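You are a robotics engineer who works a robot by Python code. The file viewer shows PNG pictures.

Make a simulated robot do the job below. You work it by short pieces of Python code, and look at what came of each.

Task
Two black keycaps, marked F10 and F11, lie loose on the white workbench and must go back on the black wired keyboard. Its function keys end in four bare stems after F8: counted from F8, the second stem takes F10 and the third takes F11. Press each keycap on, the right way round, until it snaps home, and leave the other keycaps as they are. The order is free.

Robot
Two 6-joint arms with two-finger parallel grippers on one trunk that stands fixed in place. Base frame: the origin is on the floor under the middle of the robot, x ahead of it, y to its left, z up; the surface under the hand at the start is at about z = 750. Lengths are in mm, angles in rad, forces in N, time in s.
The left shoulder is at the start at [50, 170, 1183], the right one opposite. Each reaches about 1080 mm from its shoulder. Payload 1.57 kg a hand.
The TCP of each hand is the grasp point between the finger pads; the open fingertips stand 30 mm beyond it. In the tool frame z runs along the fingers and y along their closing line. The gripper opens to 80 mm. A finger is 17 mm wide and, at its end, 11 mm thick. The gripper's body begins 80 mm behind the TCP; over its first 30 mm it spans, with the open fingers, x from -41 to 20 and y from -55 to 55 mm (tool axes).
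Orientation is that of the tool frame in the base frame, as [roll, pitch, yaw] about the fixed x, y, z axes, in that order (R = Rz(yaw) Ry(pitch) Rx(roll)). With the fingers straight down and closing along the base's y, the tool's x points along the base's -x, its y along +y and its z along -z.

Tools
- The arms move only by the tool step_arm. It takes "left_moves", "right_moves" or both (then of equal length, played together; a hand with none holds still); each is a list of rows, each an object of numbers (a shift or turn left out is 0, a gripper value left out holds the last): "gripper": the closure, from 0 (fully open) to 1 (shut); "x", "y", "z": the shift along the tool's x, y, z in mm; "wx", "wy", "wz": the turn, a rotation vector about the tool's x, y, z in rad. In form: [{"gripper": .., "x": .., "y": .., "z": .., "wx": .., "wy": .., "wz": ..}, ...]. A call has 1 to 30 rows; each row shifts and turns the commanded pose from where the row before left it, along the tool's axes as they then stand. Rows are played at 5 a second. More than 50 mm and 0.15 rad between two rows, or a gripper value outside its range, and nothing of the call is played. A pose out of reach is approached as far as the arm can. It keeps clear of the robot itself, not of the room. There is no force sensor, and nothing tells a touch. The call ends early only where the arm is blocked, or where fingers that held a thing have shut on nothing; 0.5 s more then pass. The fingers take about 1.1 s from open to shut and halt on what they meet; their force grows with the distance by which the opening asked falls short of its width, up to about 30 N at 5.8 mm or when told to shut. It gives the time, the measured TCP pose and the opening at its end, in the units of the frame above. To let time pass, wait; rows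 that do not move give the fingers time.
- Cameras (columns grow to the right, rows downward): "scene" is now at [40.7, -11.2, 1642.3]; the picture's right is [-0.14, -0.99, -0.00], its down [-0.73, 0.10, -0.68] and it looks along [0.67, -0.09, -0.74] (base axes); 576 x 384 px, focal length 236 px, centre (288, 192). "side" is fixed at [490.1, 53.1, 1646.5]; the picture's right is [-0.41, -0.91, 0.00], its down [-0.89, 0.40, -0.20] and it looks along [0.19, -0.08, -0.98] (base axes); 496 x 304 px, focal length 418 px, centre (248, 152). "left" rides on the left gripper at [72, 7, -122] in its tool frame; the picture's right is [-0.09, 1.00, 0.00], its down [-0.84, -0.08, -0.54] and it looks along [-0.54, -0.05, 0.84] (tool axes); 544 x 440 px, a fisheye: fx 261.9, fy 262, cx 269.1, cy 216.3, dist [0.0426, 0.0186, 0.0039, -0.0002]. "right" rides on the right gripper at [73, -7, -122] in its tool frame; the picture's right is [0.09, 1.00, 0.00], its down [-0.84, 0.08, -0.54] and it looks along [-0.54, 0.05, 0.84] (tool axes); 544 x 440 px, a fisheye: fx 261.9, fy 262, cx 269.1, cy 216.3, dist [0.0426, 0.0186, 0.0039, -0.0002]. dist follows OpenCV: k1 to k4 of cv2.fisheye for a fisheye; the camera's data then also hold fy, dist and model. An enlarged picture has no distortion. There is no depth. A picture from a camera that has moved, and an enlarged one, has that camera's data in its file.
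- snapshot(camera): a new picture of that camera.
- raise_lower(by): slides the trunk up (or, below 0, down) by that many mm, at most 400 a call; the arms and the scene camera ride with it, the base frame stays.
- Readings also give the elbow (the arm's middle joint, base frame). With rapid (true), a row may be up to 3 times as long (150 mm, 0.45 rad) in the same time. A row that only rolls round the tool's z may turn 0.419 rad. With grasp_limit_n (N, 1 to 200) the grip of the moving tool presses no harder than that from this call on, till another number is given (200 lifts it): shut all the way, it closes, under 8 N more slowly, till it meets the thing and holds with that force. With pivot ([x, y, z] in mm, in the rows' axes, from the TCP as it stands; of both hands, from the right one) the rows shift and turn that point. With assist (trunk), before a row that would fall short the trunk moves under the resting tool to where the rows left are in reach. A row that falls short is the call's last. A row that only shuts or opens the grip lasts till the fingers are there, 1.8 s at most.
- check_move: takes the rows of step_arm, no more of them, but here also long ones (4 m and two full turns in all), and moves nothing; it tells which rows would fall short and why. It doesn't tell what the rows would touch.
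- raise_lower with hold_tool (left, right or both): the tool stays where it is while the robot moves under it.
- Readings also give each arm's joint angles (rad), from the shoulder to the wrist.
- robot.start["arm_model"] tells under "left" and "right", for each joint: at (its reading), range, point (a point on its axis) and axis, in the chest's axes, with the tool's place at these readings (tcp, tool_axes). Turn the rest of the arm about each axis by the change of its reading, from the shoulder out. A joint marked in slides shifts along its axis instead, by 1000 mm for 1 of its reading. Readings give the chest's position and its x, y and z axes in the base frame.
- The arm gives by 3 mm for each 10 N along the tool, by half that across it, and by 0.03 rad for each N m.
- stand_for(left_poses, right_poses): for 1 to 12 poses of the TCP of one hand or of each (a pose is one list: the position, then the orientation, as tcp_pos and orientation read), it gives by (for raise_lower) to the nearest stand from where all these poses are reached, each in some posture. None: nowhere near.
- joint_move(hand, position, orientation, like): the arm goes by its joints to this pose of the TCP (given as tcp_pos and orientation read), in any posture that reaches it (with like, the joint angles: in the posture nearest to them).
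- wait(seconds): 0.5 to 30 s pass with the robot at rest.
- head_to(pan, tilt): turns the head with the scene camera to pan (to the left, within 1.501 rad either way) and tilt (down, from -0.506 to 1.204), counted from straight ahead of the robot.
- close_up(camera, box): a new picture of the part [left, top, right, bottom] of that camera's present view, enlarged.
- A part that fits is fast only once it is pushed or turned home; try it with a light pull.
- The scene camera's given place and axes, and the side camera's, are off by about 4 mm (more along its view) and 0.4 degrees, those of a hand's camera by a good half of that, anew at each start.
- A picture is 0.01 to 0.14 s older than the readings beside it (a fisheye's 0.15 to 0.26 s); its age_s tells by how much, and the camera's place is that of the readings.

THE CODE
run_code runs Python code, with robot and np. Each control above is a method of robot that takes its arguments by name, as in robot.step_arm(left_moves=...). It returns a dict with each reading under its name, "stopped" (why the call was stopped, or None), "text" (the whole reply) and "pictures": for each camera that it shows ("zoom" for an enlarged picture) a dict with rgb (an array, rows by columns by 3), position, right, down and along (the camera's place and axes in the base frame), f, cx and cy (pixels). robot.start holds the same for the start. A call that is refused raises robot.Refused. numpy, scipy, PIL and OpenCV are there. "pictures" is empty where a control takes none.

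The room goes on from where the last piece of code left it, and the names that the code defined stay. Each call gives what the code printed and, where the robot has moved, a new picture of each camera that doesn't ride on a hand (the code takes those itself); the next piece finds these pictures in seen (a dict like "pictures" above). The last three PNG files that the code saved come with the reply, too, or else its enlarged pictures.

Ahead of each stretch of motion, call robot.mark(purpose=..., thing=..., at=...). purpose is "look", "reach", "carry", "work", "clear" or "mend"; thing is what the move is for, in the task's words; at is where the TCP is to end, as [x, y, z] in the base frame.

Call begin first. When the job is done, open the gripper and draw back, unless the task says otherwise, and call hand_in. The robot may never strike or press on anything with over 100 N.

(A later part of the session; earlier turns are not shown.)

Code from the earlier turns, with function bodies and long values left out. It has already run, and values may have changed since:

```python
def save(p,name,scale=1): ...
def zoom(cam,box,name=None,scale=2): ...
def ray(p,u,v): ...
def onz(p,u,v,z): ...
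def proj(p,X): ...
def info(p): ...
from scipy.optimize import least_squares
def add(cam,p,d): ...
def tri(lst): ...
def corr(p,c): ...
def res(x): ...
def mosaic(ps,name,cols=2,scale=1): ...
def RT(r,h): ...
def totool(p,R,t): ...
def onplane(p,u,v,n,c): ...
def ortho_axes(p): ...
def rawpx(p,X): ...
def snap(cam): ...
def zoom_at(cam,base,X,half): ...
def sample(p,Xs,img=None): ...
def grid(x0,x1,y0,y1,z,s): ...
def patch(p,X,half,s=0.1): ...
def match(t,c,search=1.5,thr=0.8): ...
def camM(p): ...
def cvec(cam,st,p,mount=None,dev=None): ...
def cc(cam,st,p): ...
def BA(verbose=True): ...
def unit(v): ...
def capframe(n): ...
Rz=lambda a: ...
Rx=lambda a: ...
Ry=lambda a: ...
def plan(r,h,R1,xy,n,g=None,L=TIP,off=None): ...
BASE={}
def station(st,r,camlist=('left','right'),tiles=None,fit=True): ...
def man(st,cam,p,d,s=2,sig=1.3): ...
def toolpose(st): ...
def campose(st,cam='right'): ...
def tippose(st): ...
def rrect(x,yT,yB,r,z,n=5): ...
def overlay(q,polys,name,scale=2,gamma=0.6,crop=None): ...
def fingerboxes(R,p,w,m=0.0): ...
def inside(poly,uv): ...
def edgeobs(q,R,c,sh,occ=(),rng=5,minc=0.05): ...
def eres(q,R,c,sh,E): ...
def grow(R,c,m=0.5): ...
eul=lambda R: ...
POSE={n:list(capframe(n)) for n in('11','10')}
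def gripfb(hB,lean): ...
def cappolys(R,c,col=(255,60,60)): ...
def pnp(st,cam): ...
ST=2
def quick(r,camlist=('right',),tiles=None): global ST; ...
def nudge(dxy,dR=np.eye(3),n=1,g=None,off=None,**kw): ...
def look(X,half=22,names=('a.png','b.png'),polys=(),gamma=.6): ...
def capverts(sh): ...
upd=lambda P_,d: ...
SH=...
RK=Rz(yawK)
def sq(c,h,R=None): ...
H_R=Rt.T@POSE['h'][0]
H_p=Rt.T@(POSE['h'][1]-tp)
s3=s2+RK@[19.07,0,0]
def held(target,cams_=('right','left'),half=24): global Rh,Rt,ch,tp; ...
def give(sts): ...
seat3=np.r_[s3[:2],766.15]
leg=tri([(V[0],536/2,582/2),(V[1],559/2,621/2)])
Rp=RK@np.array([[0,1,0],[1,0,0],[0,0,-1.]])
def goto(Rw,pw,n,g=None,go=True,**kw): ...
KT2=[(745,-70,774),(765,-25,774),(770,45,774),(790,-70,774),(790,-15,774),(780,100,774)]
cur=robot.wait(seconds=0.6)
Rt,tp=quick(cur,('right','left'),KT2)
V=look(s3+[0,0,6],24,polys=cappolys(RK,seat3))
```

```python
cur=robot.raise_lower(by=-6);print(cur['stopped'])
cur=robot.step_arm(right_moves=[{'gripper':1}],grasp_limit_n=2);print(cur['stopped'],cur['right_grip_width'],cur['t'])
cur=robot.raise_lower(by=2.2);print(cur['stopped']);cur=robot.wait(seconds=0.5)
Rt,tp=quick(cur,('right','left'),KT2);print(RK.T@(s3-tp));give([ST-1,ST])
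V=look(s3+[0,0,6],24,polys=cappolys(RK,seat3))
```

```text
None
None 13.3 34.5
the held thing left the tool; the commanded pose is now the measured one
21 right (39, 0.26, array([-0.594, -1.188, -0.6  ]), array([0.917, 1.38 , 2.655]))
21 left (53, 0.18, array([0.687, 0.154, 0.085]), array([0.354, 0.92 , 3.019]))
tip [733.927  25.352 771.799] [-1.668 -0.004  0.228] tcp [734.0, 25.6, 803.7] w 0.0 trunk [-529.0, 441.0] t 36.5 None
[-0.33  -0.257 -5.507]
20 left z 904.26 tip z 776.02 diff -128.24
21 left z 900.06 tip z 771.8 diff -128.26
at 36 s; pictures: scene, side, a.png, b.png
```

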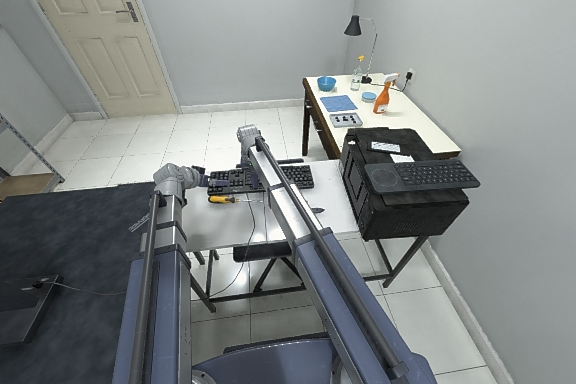

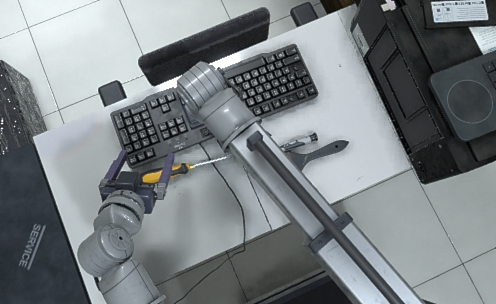

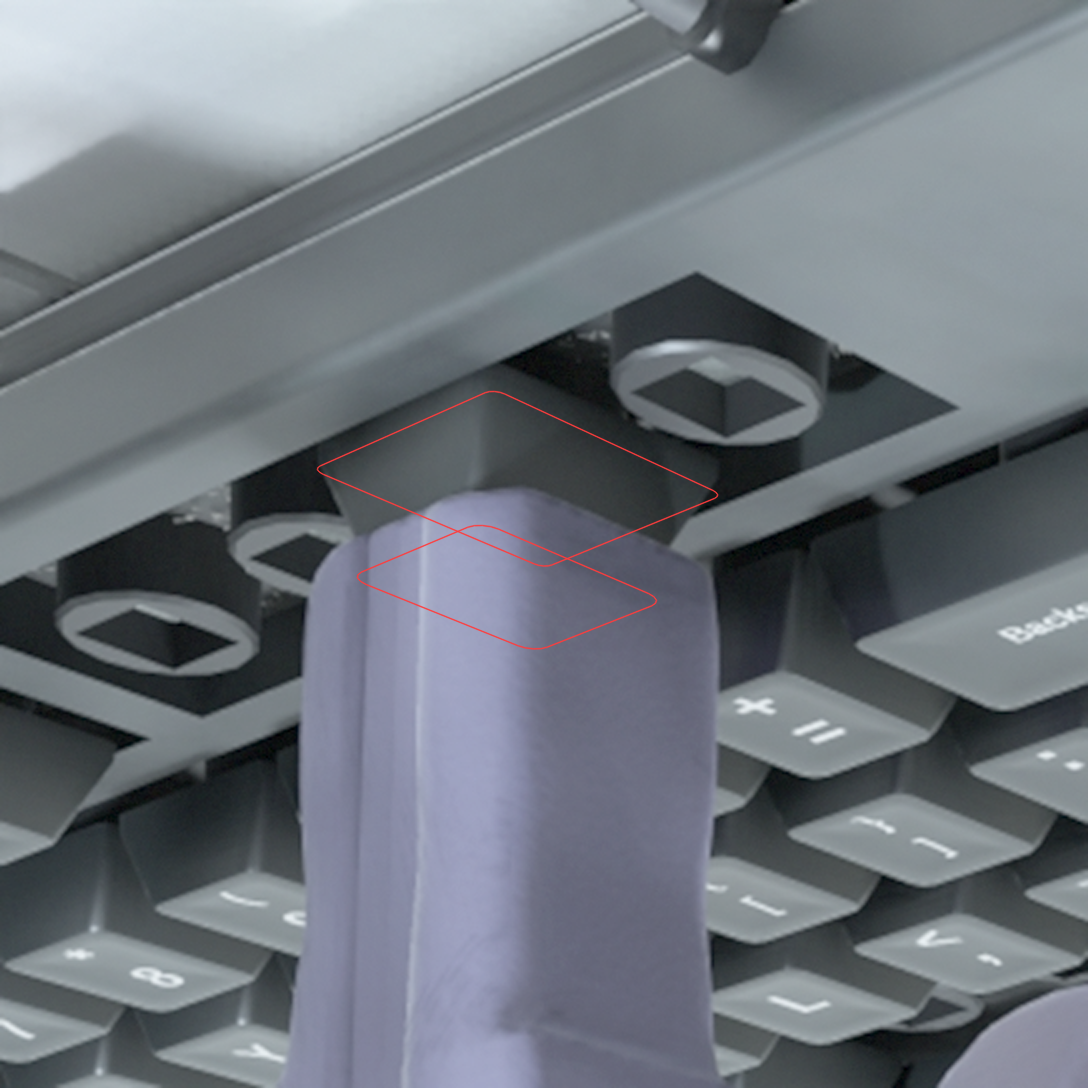

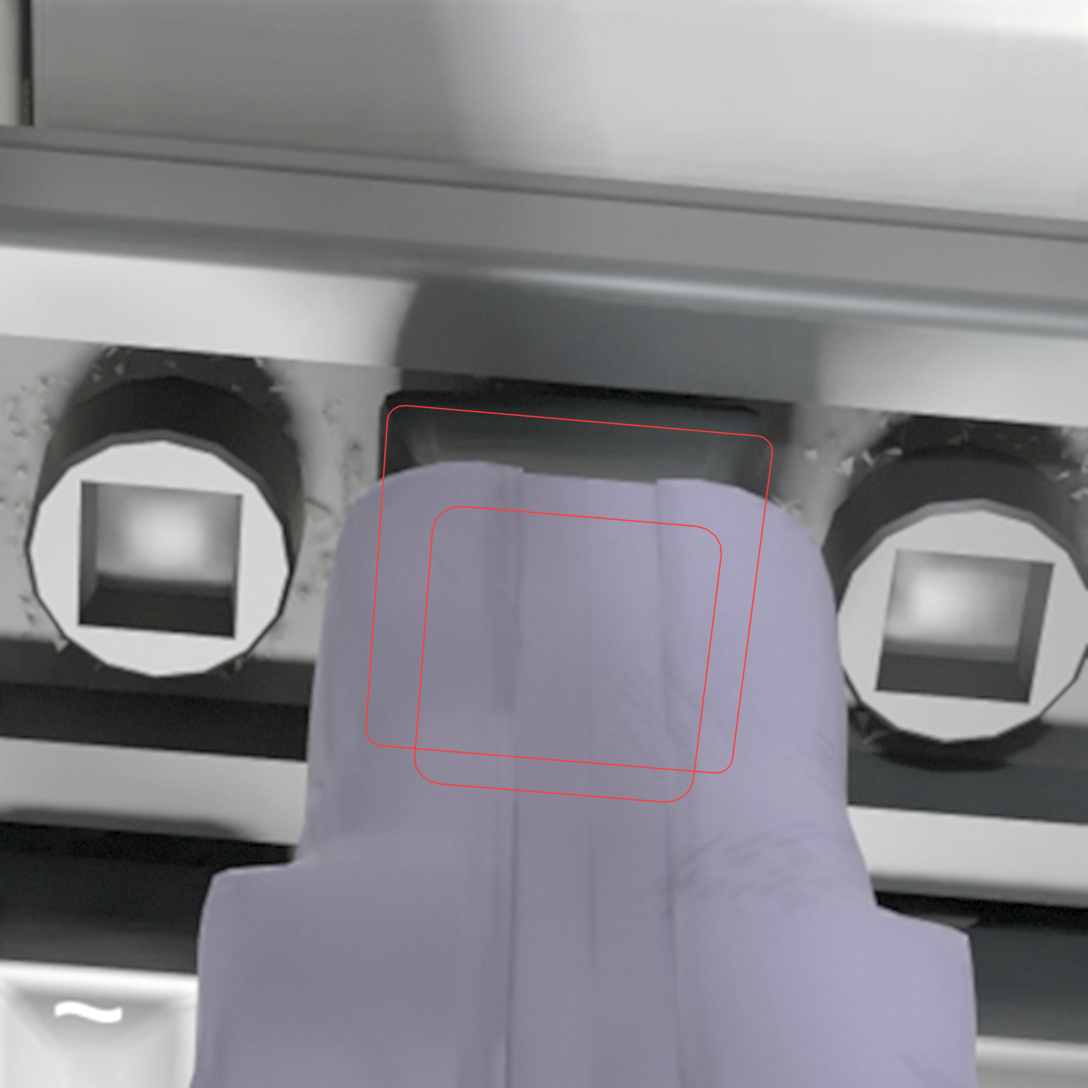

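```python
yaw10=eul(POSE['10'][0])[0];R10=Rz(yaw10)
c10=POSE['10'][1]+R10@[0,-1.34,0];c10[2]=751.6
tg10=c10+R10@[0,0.67,3.67]
G=Rx(-11)@np.diag([-1.,1,-1]);Rg10=R10@G
robot.mark(purpose='reach',thing='keycap F10',at=(tg10-30*Rg10[:,2]).round(1).tolist())
cur=robot.raise_lower(by=9);print(cur['stopped'])
cur=goto(Rg10,tg10,12,g=1-26/80,grasp_limit_n=6);print(cur['stopped'])
cur=robot.raise_lower(by=-17);print(cur['stopped']);cur=robot.wait(seconds=0.5)
KT3=[(745,-130,774),(745,-70,774),(765,-5,774),(790,-110,774),(790,-45,774),(780,60,774)]
Rt,tp=quick(cur,('right','left'),KT3);print(R10.T@(tg10-tp))
V=look(tg10+[0,0,5],26,polys=cappolys(*POSE['10']))
q=cc('left',ST,zoom_at('left',BASE[ST,'left'],s3+[0,-10,4],24));_=overlay(q,cappolys(RK,seat3),'c.png')
```

```text
None
max turn 0.12738599549577626 tcp [679.078 -71.679 814.429]
every row is in reach
None
None
22 right (33, 0.26, array([-0.035, -1.528,  0.896]), array([-0.886,  0.759,  3.137]))
22 left (61, 0.17, array([-0.687, -1.206, -0.442]), array([0.827, 0.045, 2.968]))
tip [674.876 -74.901 768.352] [-68.103 -10.781  -0.127] tcp [679.4, -71.3, 800.2] w 25.7 trunk [-521.0, 449.0] t 41.6 None
[  0.004   0.421 -13.082]
at 42 s; pictures: scene, side, a.png, b.png, c.png
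```

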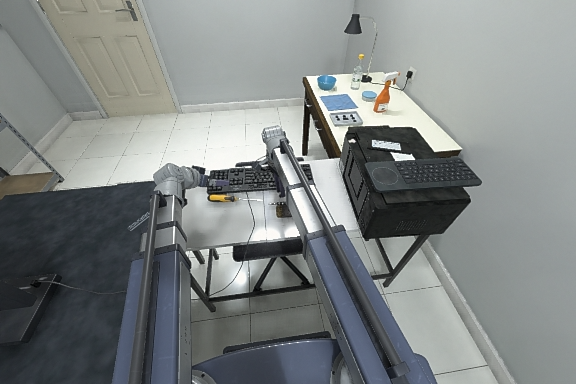

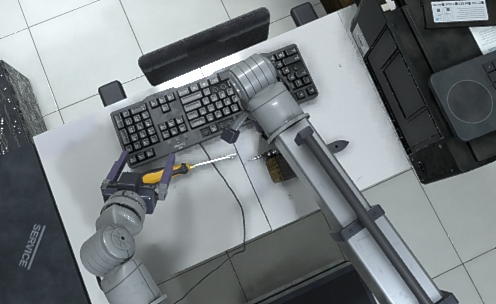

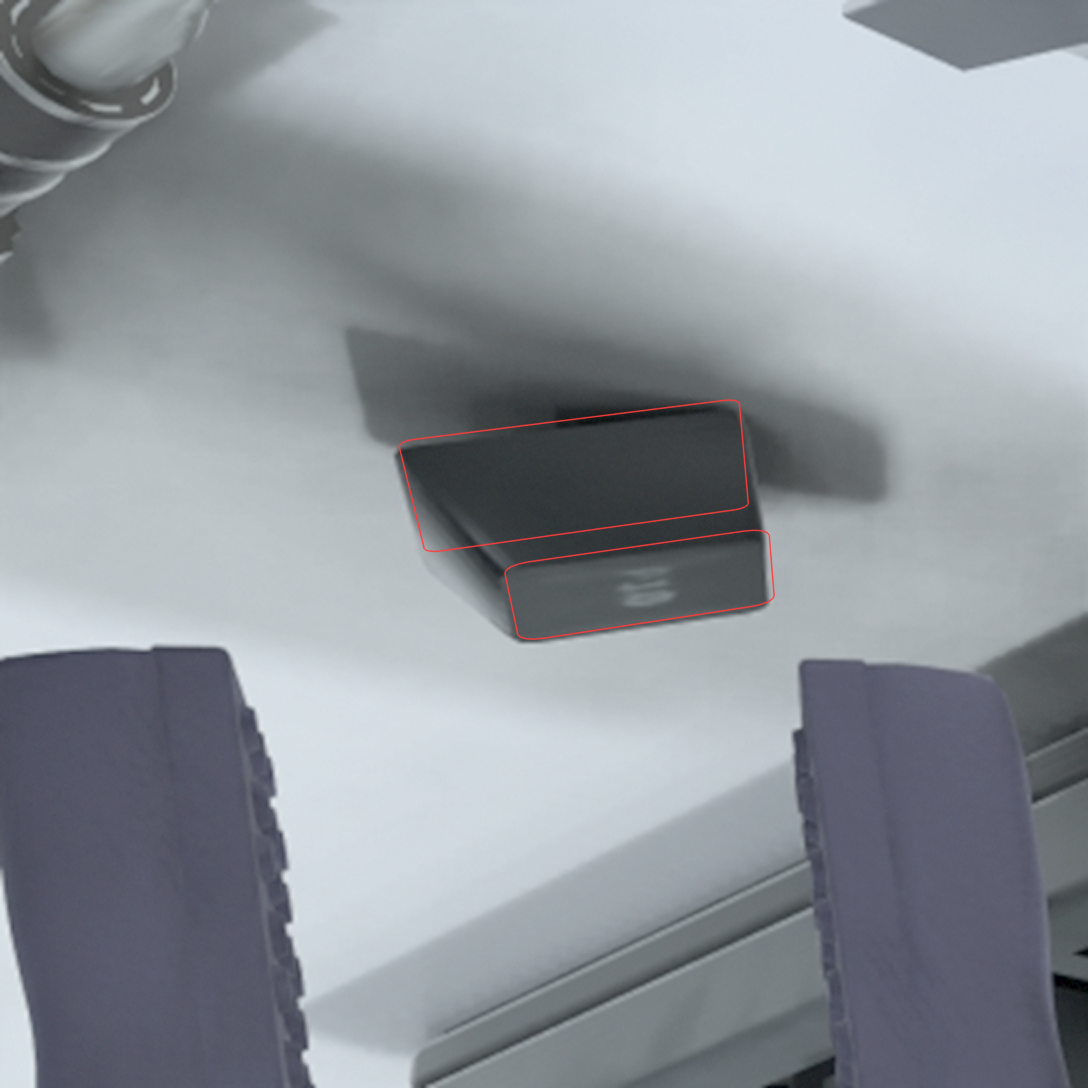

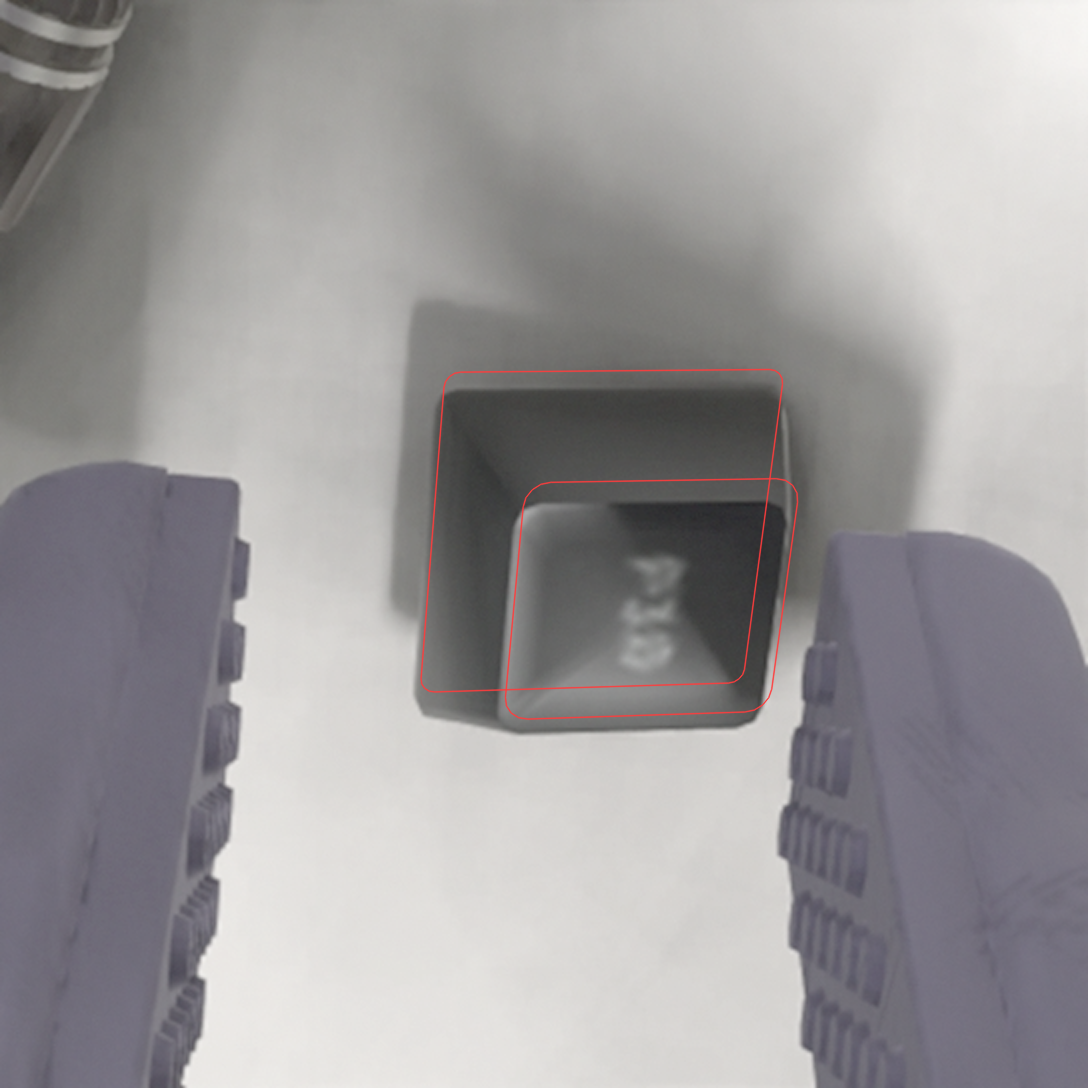

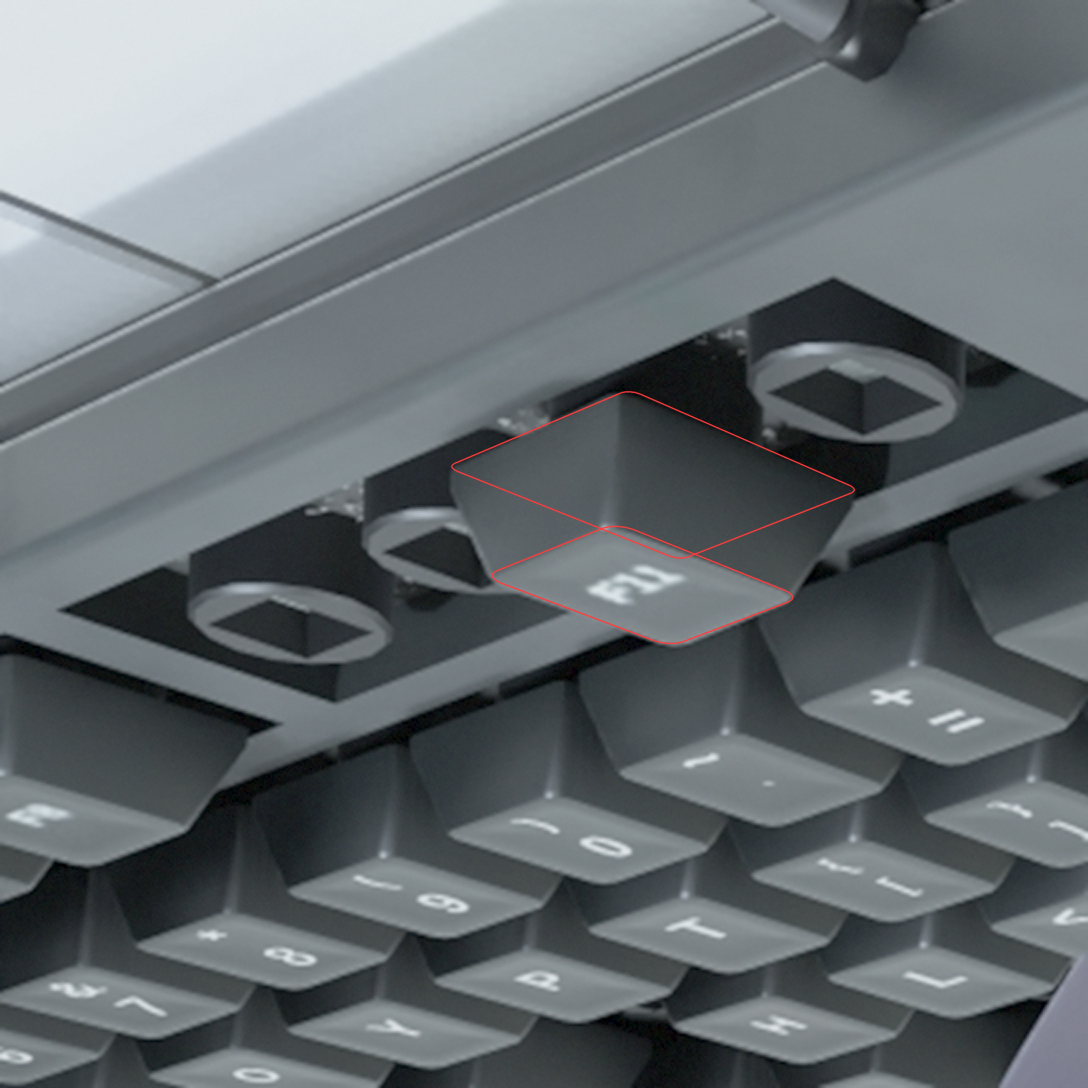

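```python
def fitcap(P0,qs,occ,rngs=(7,4,2.5,2.5),prior=(3,.05)):
    P_=P0
    for rng in rngs:
        EE=[(q,edgeobs(q,*P_,SH,occ,rng=rng)) for q in qs];EE=[e for e in EE if len(e[1])]
        f=lambda x:np.concatenate([eres(q,*upd(P_,x),SH,E) for q,E in EE]+[x[:3]/prior[0],x[3:]/prior[1]])
        s=least_squares(f,np.zeros(6),loss='cauchy',f_scale=.7,x_scale=[1,1,1,.1,.1,.1]);P_=upd(P_,s.x)
    print('fit',P_[1],eul(P_[0]),[(len(E),float(np.median(np.abs(eres(q,*P_,SH,E))).round(2))) for q,E in EE])
    return P_
P10=fitcap([POSE['10'][0],POSE['10'][1]+R10@[1,-.3,0]],V,fingerboxes(Rt,tp,25.7,.5))
yaw10=eul(P10[0])[0];R10=Rz(yaw10)
c10=P10[1]+R10@[0,-1.34,-0.9];tg10=c10+R10@[0,0.67,3.67];print(R10.T@(tg10-tp))
Vt=(capverts(SH)@P10[0].T+P10[1]-np.r_[tp[:2],tg10[2]])@Rt;print('cap in tool at depth',Vt.min(0),Vt.max(0))
mosaic([overlay(q,cappolys(*P10),None,1.5) for q in V],'a.png')
```

```text
fit [675.989 -75.435 752.611] [-67.829 -23.368   0.303] [(126, 0.25), (217, 0.49)]
[  0.915   0.159 -12.971]
cap in tool at depth [-9.847 -7.317 -6.536] [ 8.036 10.524  4.546]
at 42 s; pictures: a.png
```

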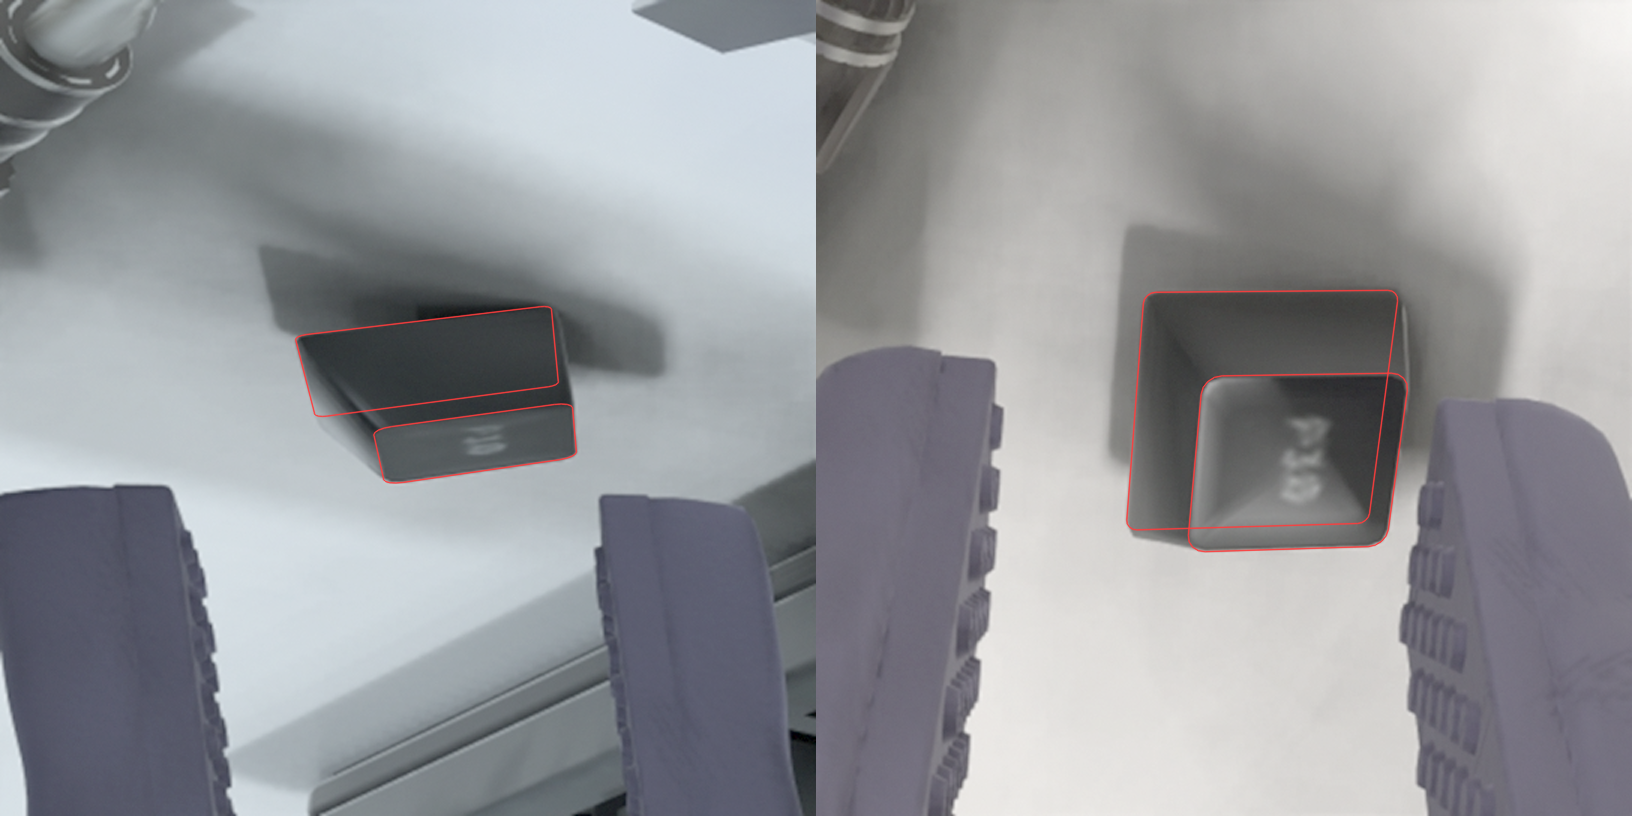

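```python
cur=robot.raise_lower(by=-12.9);print(cur['stopped'])
R0,t0=RT(cur,'right');d=R0.T@(R10@[0.9,0.1,0])
cur=robot.step_arm(right_moves=[{'x':float(d[0]),'y':float(d[1]),'z':float(d[2])},{'gripper':1-19.5/80}]);print(cur['stopped'])
cur=robot.wait(seconds=0.7)
Rt,tp=quick(cur,('right','left'),KT3);print(R10.T@(tg10-tp))
V=look(tg10,24,polys=cappolys(R10,c10))
```

```text
None
None
23 right (32, 0.26, array([-0.041, -2.88 , -0.506]), array([1.302, 0.086, 2.151]))
23 left (12, 0.06, array([-0.247, -1.182, -1.179]), array([1.374, 1.708, 3.524]))
tip [675.078 -75.787 755.706] [-68.095 -10.803  -0.091] tcp [679.2, -72.4, 785.5] w 20.2 trunk [-508.0, 462.0] t 44.0 None
[ 0.018  0.306 -0.325]
at 44 s; pictures: scene, side, a.png, b.png
```

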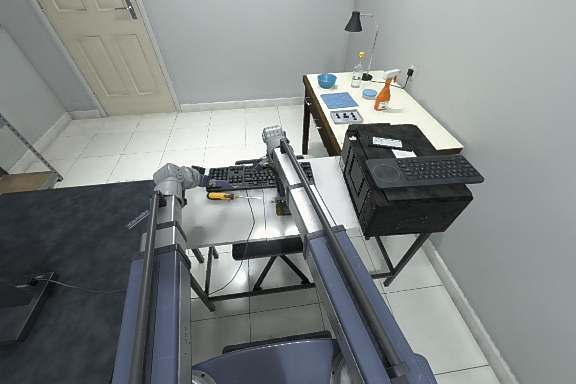

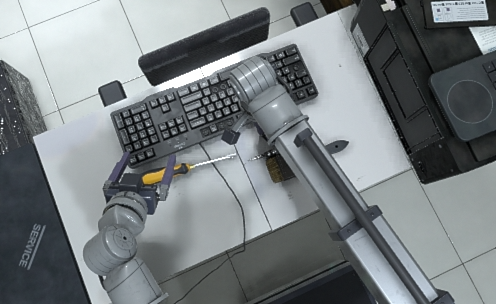

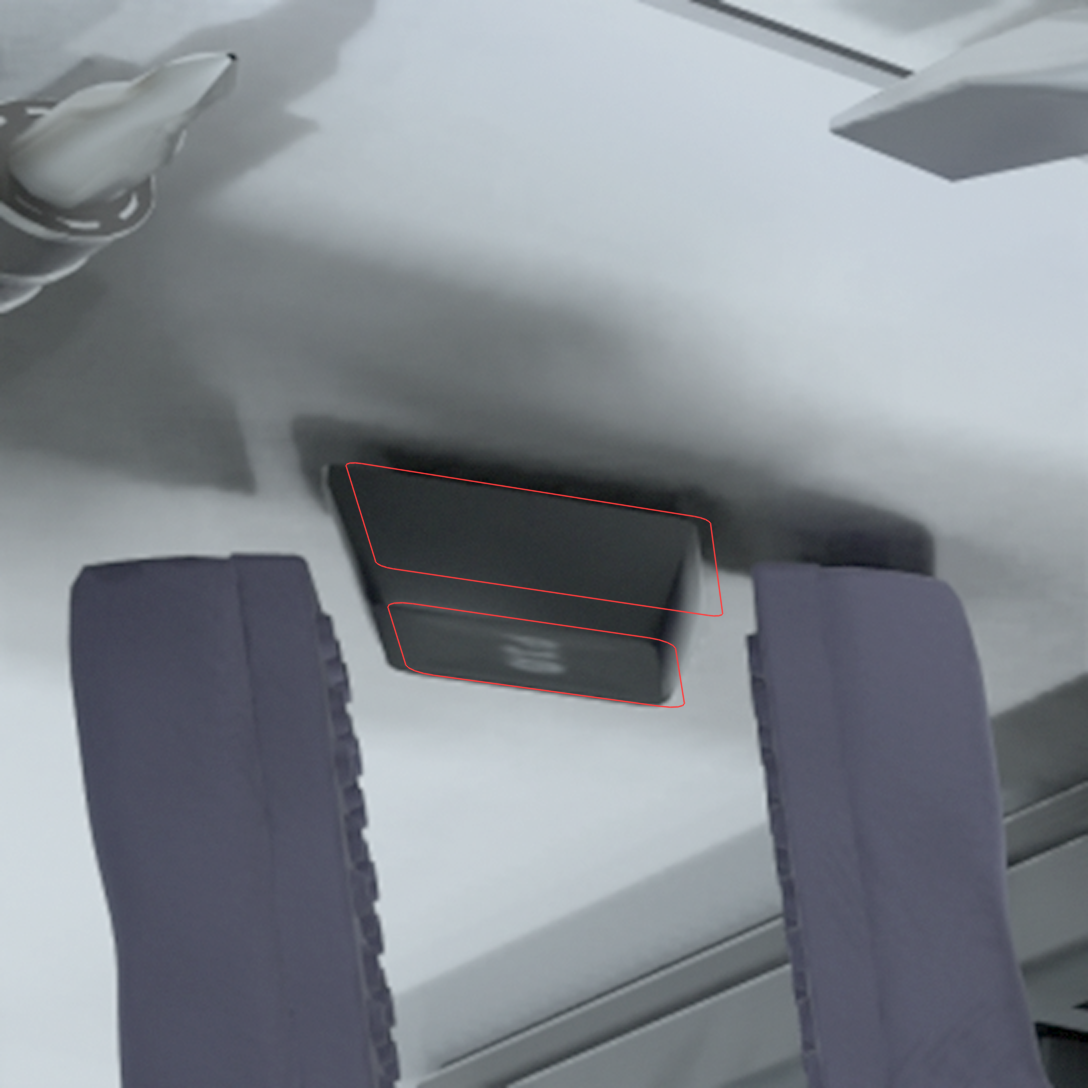

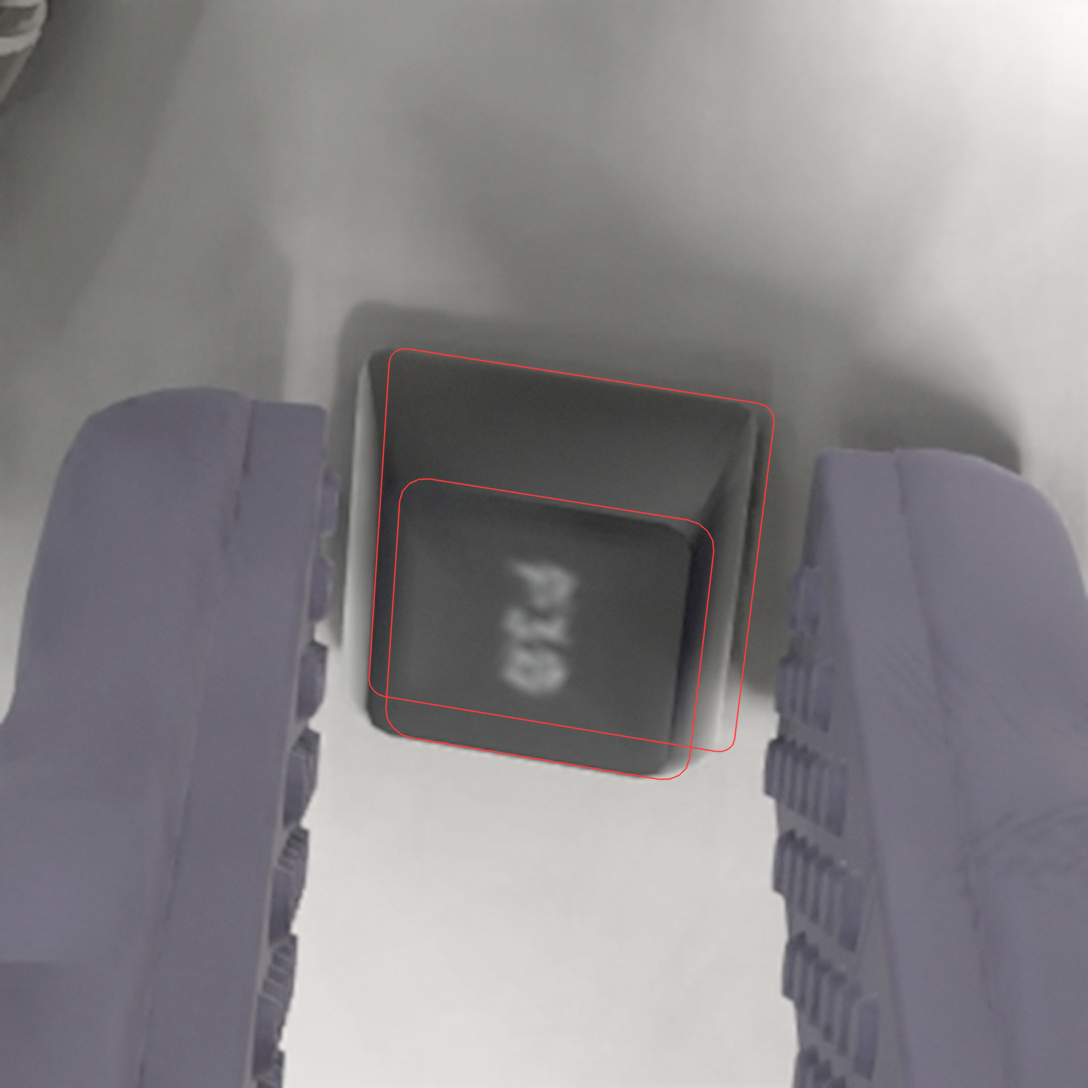

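```python
c10=c10+R10@[0,-0.9,0]
R0,t0=RT(cur,'right');d=R0.T@(R10@[0,-0.7,0])
cur=robot.step_arm(right_moves=[{'x':float(d[0]),'y':float(d[1]),'z':float(d[2])},{'x':0},{'gripper':1}],grasp_limit_n=6);print(cur['stopped'],cur['right_grip_width'])
if cur['right_grip_width']>14.8:
    robot.mark(purpose='carry',thing='keycap F10',at=[727,6,801])
    cur=robot.raise_lower(by=30);print(cur['stopped'])
cur=robot.wait(seconds=0.5)
Rt,tp=quick(cur,('right','left'),KT3)
V=look(tp,22,polys=cappolys(Rt@H_R,tp+Rt@H_p))
```

```text
None 15.6
the held thing left the tool; the commanded pose is now the measured one
24 right (41, 0.28, array([-0.911, -2.181,  0.068]), array([-0.573, -1.851,  0.502]))
24 left (86, 0.17, array([ 0.353, -1.352, -1.12 ]), array([0.417, 0.03 , 4.056]))
tip [674.644 -75.611 785.044] [-68.129 -10.863  -0.115] tcp [678.9, -71.9, 815.4] w 0.8 trunk [-538.0, 432.0] t 46.9 None
at 47 s; pictures: scene, side, a.png, b.png
```

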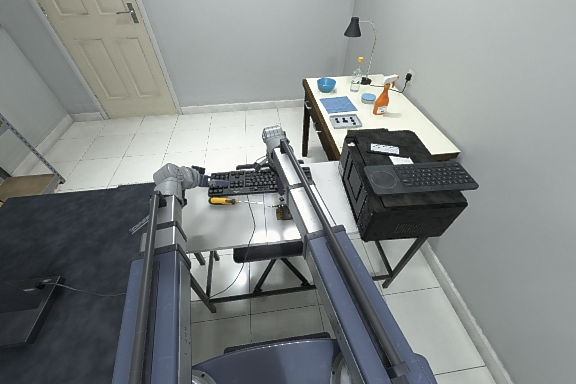

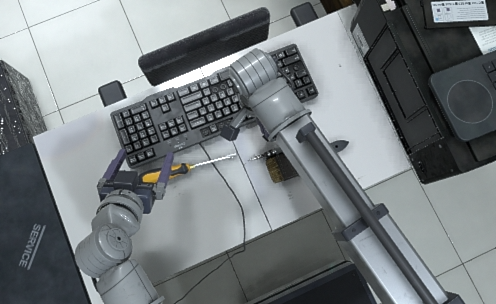

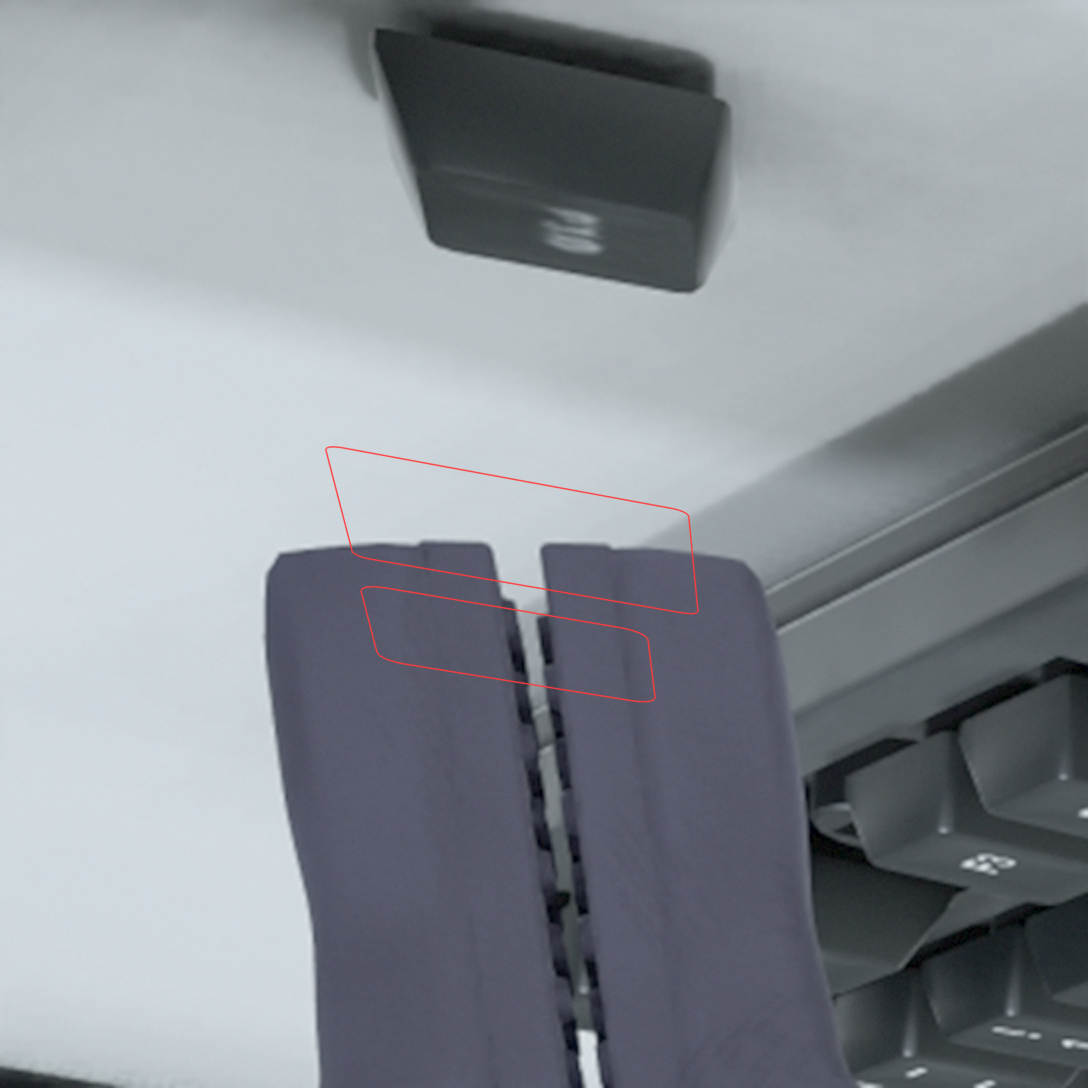

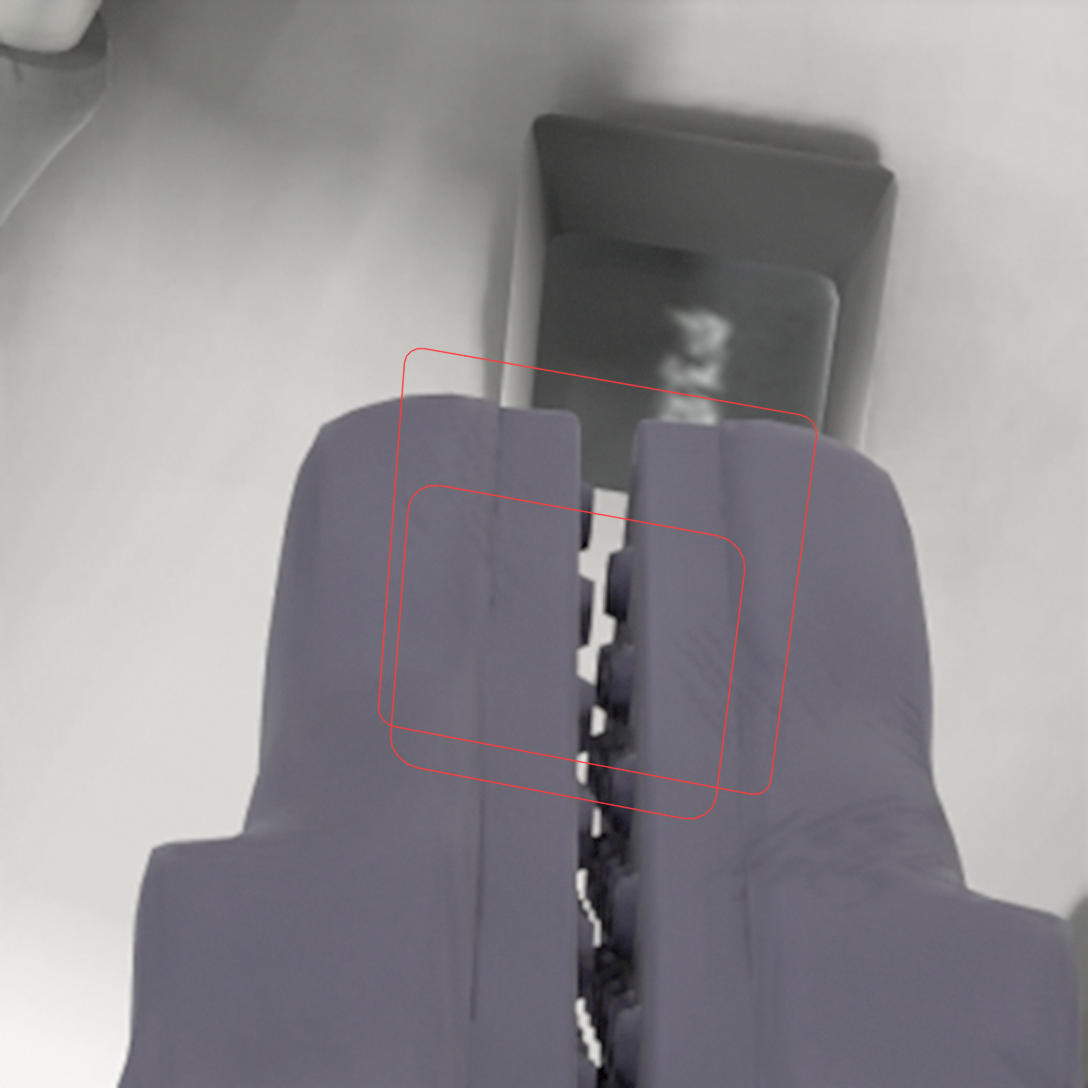

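```python
V=look(c10+[0,0,3],22)
P10=fitcap([R10,c10],V,fingerboxes(Rt,tp,0,.8),rngs=(14,8,4,2.5),prior=(3,.003))
mosaic([overlay(q,cappolys(*P10),None,1.5) for q in V],'a.png');print(c10)
```

```text
fit [674.    -76.657 751.86 ] [-68.669   0.163   0.702] [(114, 0.32), (62, 0.22)]
[673.915 -76.281 751.711]
at 47 s; pictures: b.png, a.png
```

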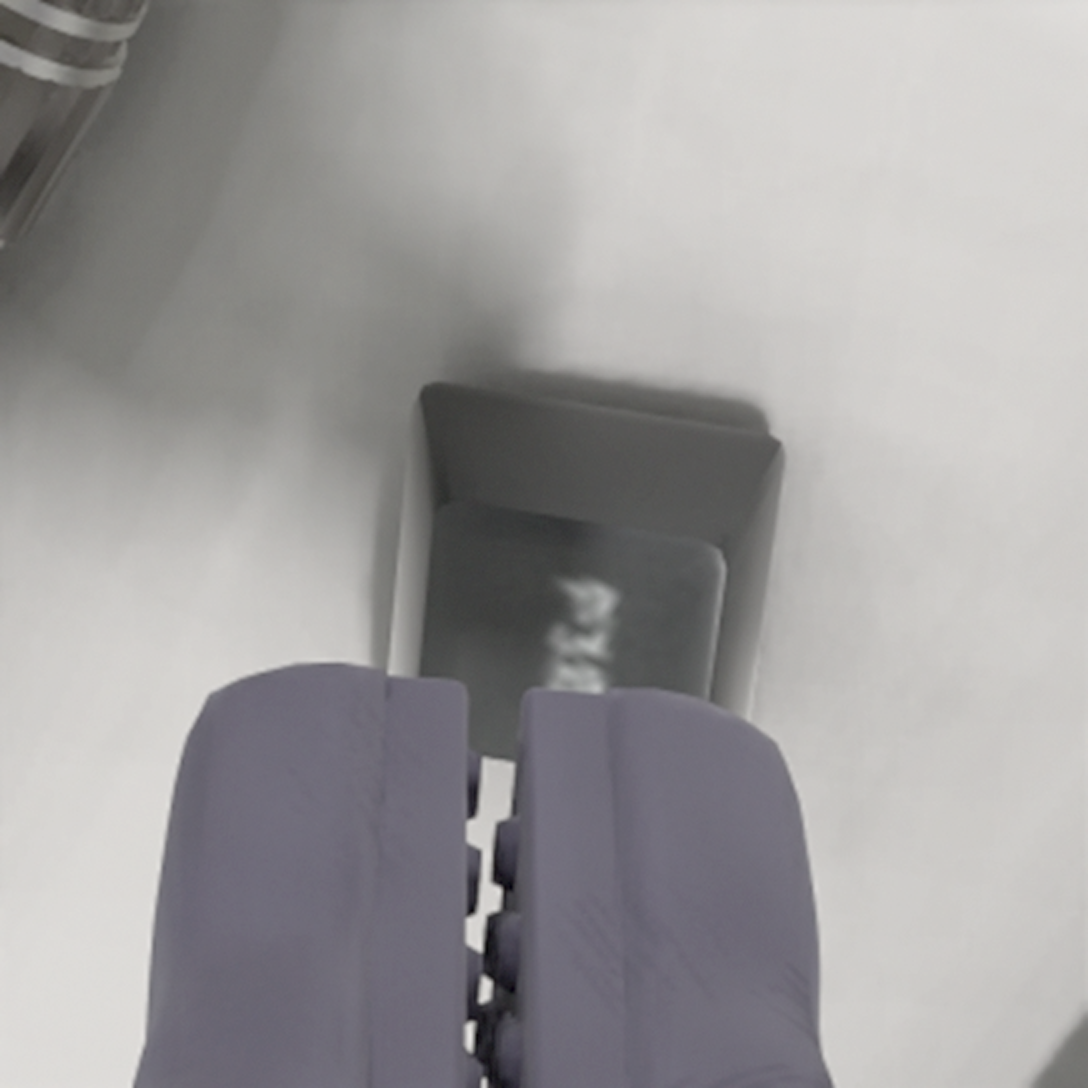

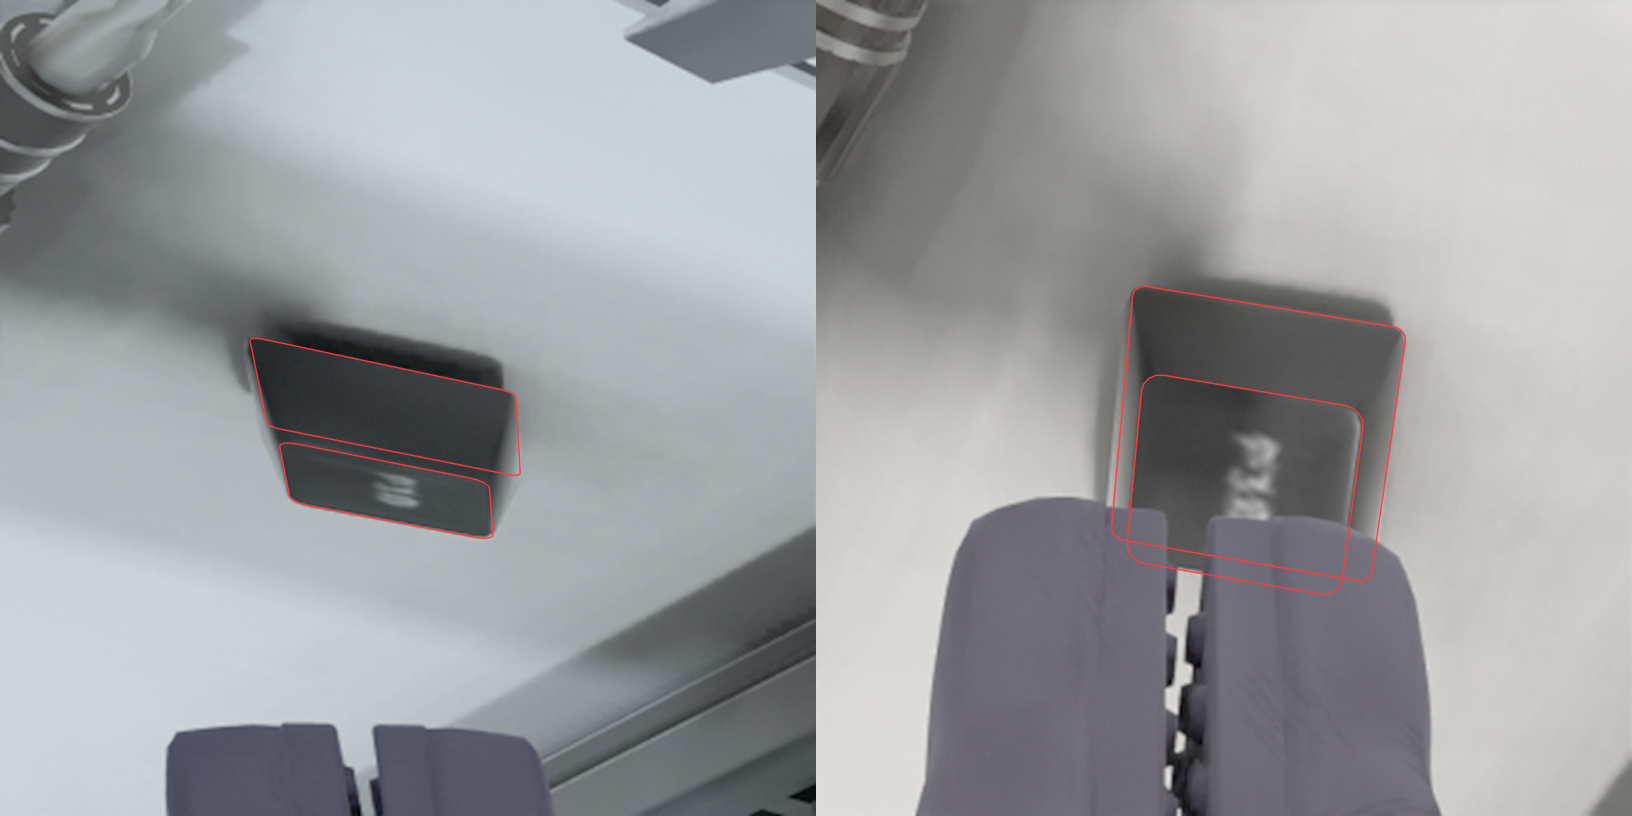

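```python
yaw10=-68.3;R10=Rz(yaw10);c10=np.r_[P10[1][:2],751.75]
tg10=c10+R10@[0,0.3,1.5];Rg10=R10@Rx(-12.5)@np.diag([-1.,1,-1])
robot.mark(purpose='mend',thing='keycap F10',at=(tg10-30*Rg10[:,2]).round(1).tolist())
z_=tp[2]+250*(-Rt[2,2]+Rg10[2,2])
cur=goto(Rg10,tg10,2,g=1-21.5/80);print(cur['stopped'],cur['right_grip_width'],z_)
cur=robot.raise_lower(by=float(tg10[2]+0.5-z_));print(cur['stopped']);cur=robot.wait(seconds=0.5)
Rt,tp=quick(cur,('right','left'),KT3);print(R10.T@(tg10-tp))
V=look(tg10,24,polys=cappolys(R10,c10))
```

```text
max turn 0.01442327562377315 tcp [679.343 -72.597 816.673]
every row is in reach
None 21.5 786.4896165458989
None
25 right (32, 0.13, array([-0.097, -2.086, -0.368]), array([-0.206, -0.509,  1.143]))
25 left (42, 0.15, array([ 0.048, -0.12 ,  0.91 ]), array([0.595, 2.076, 1.402]))
tip [673.913 -76.425 753.857] [-68.076 -12.423   0.06 ] tcp [679.8, -72.7, 784.0] w 21.6 trunk [-505.0, 465.0] t 49.5 None
[ 0.247  0.295 -0.607]
at 49 s; pictures: scene, side, a.png, b.png
```

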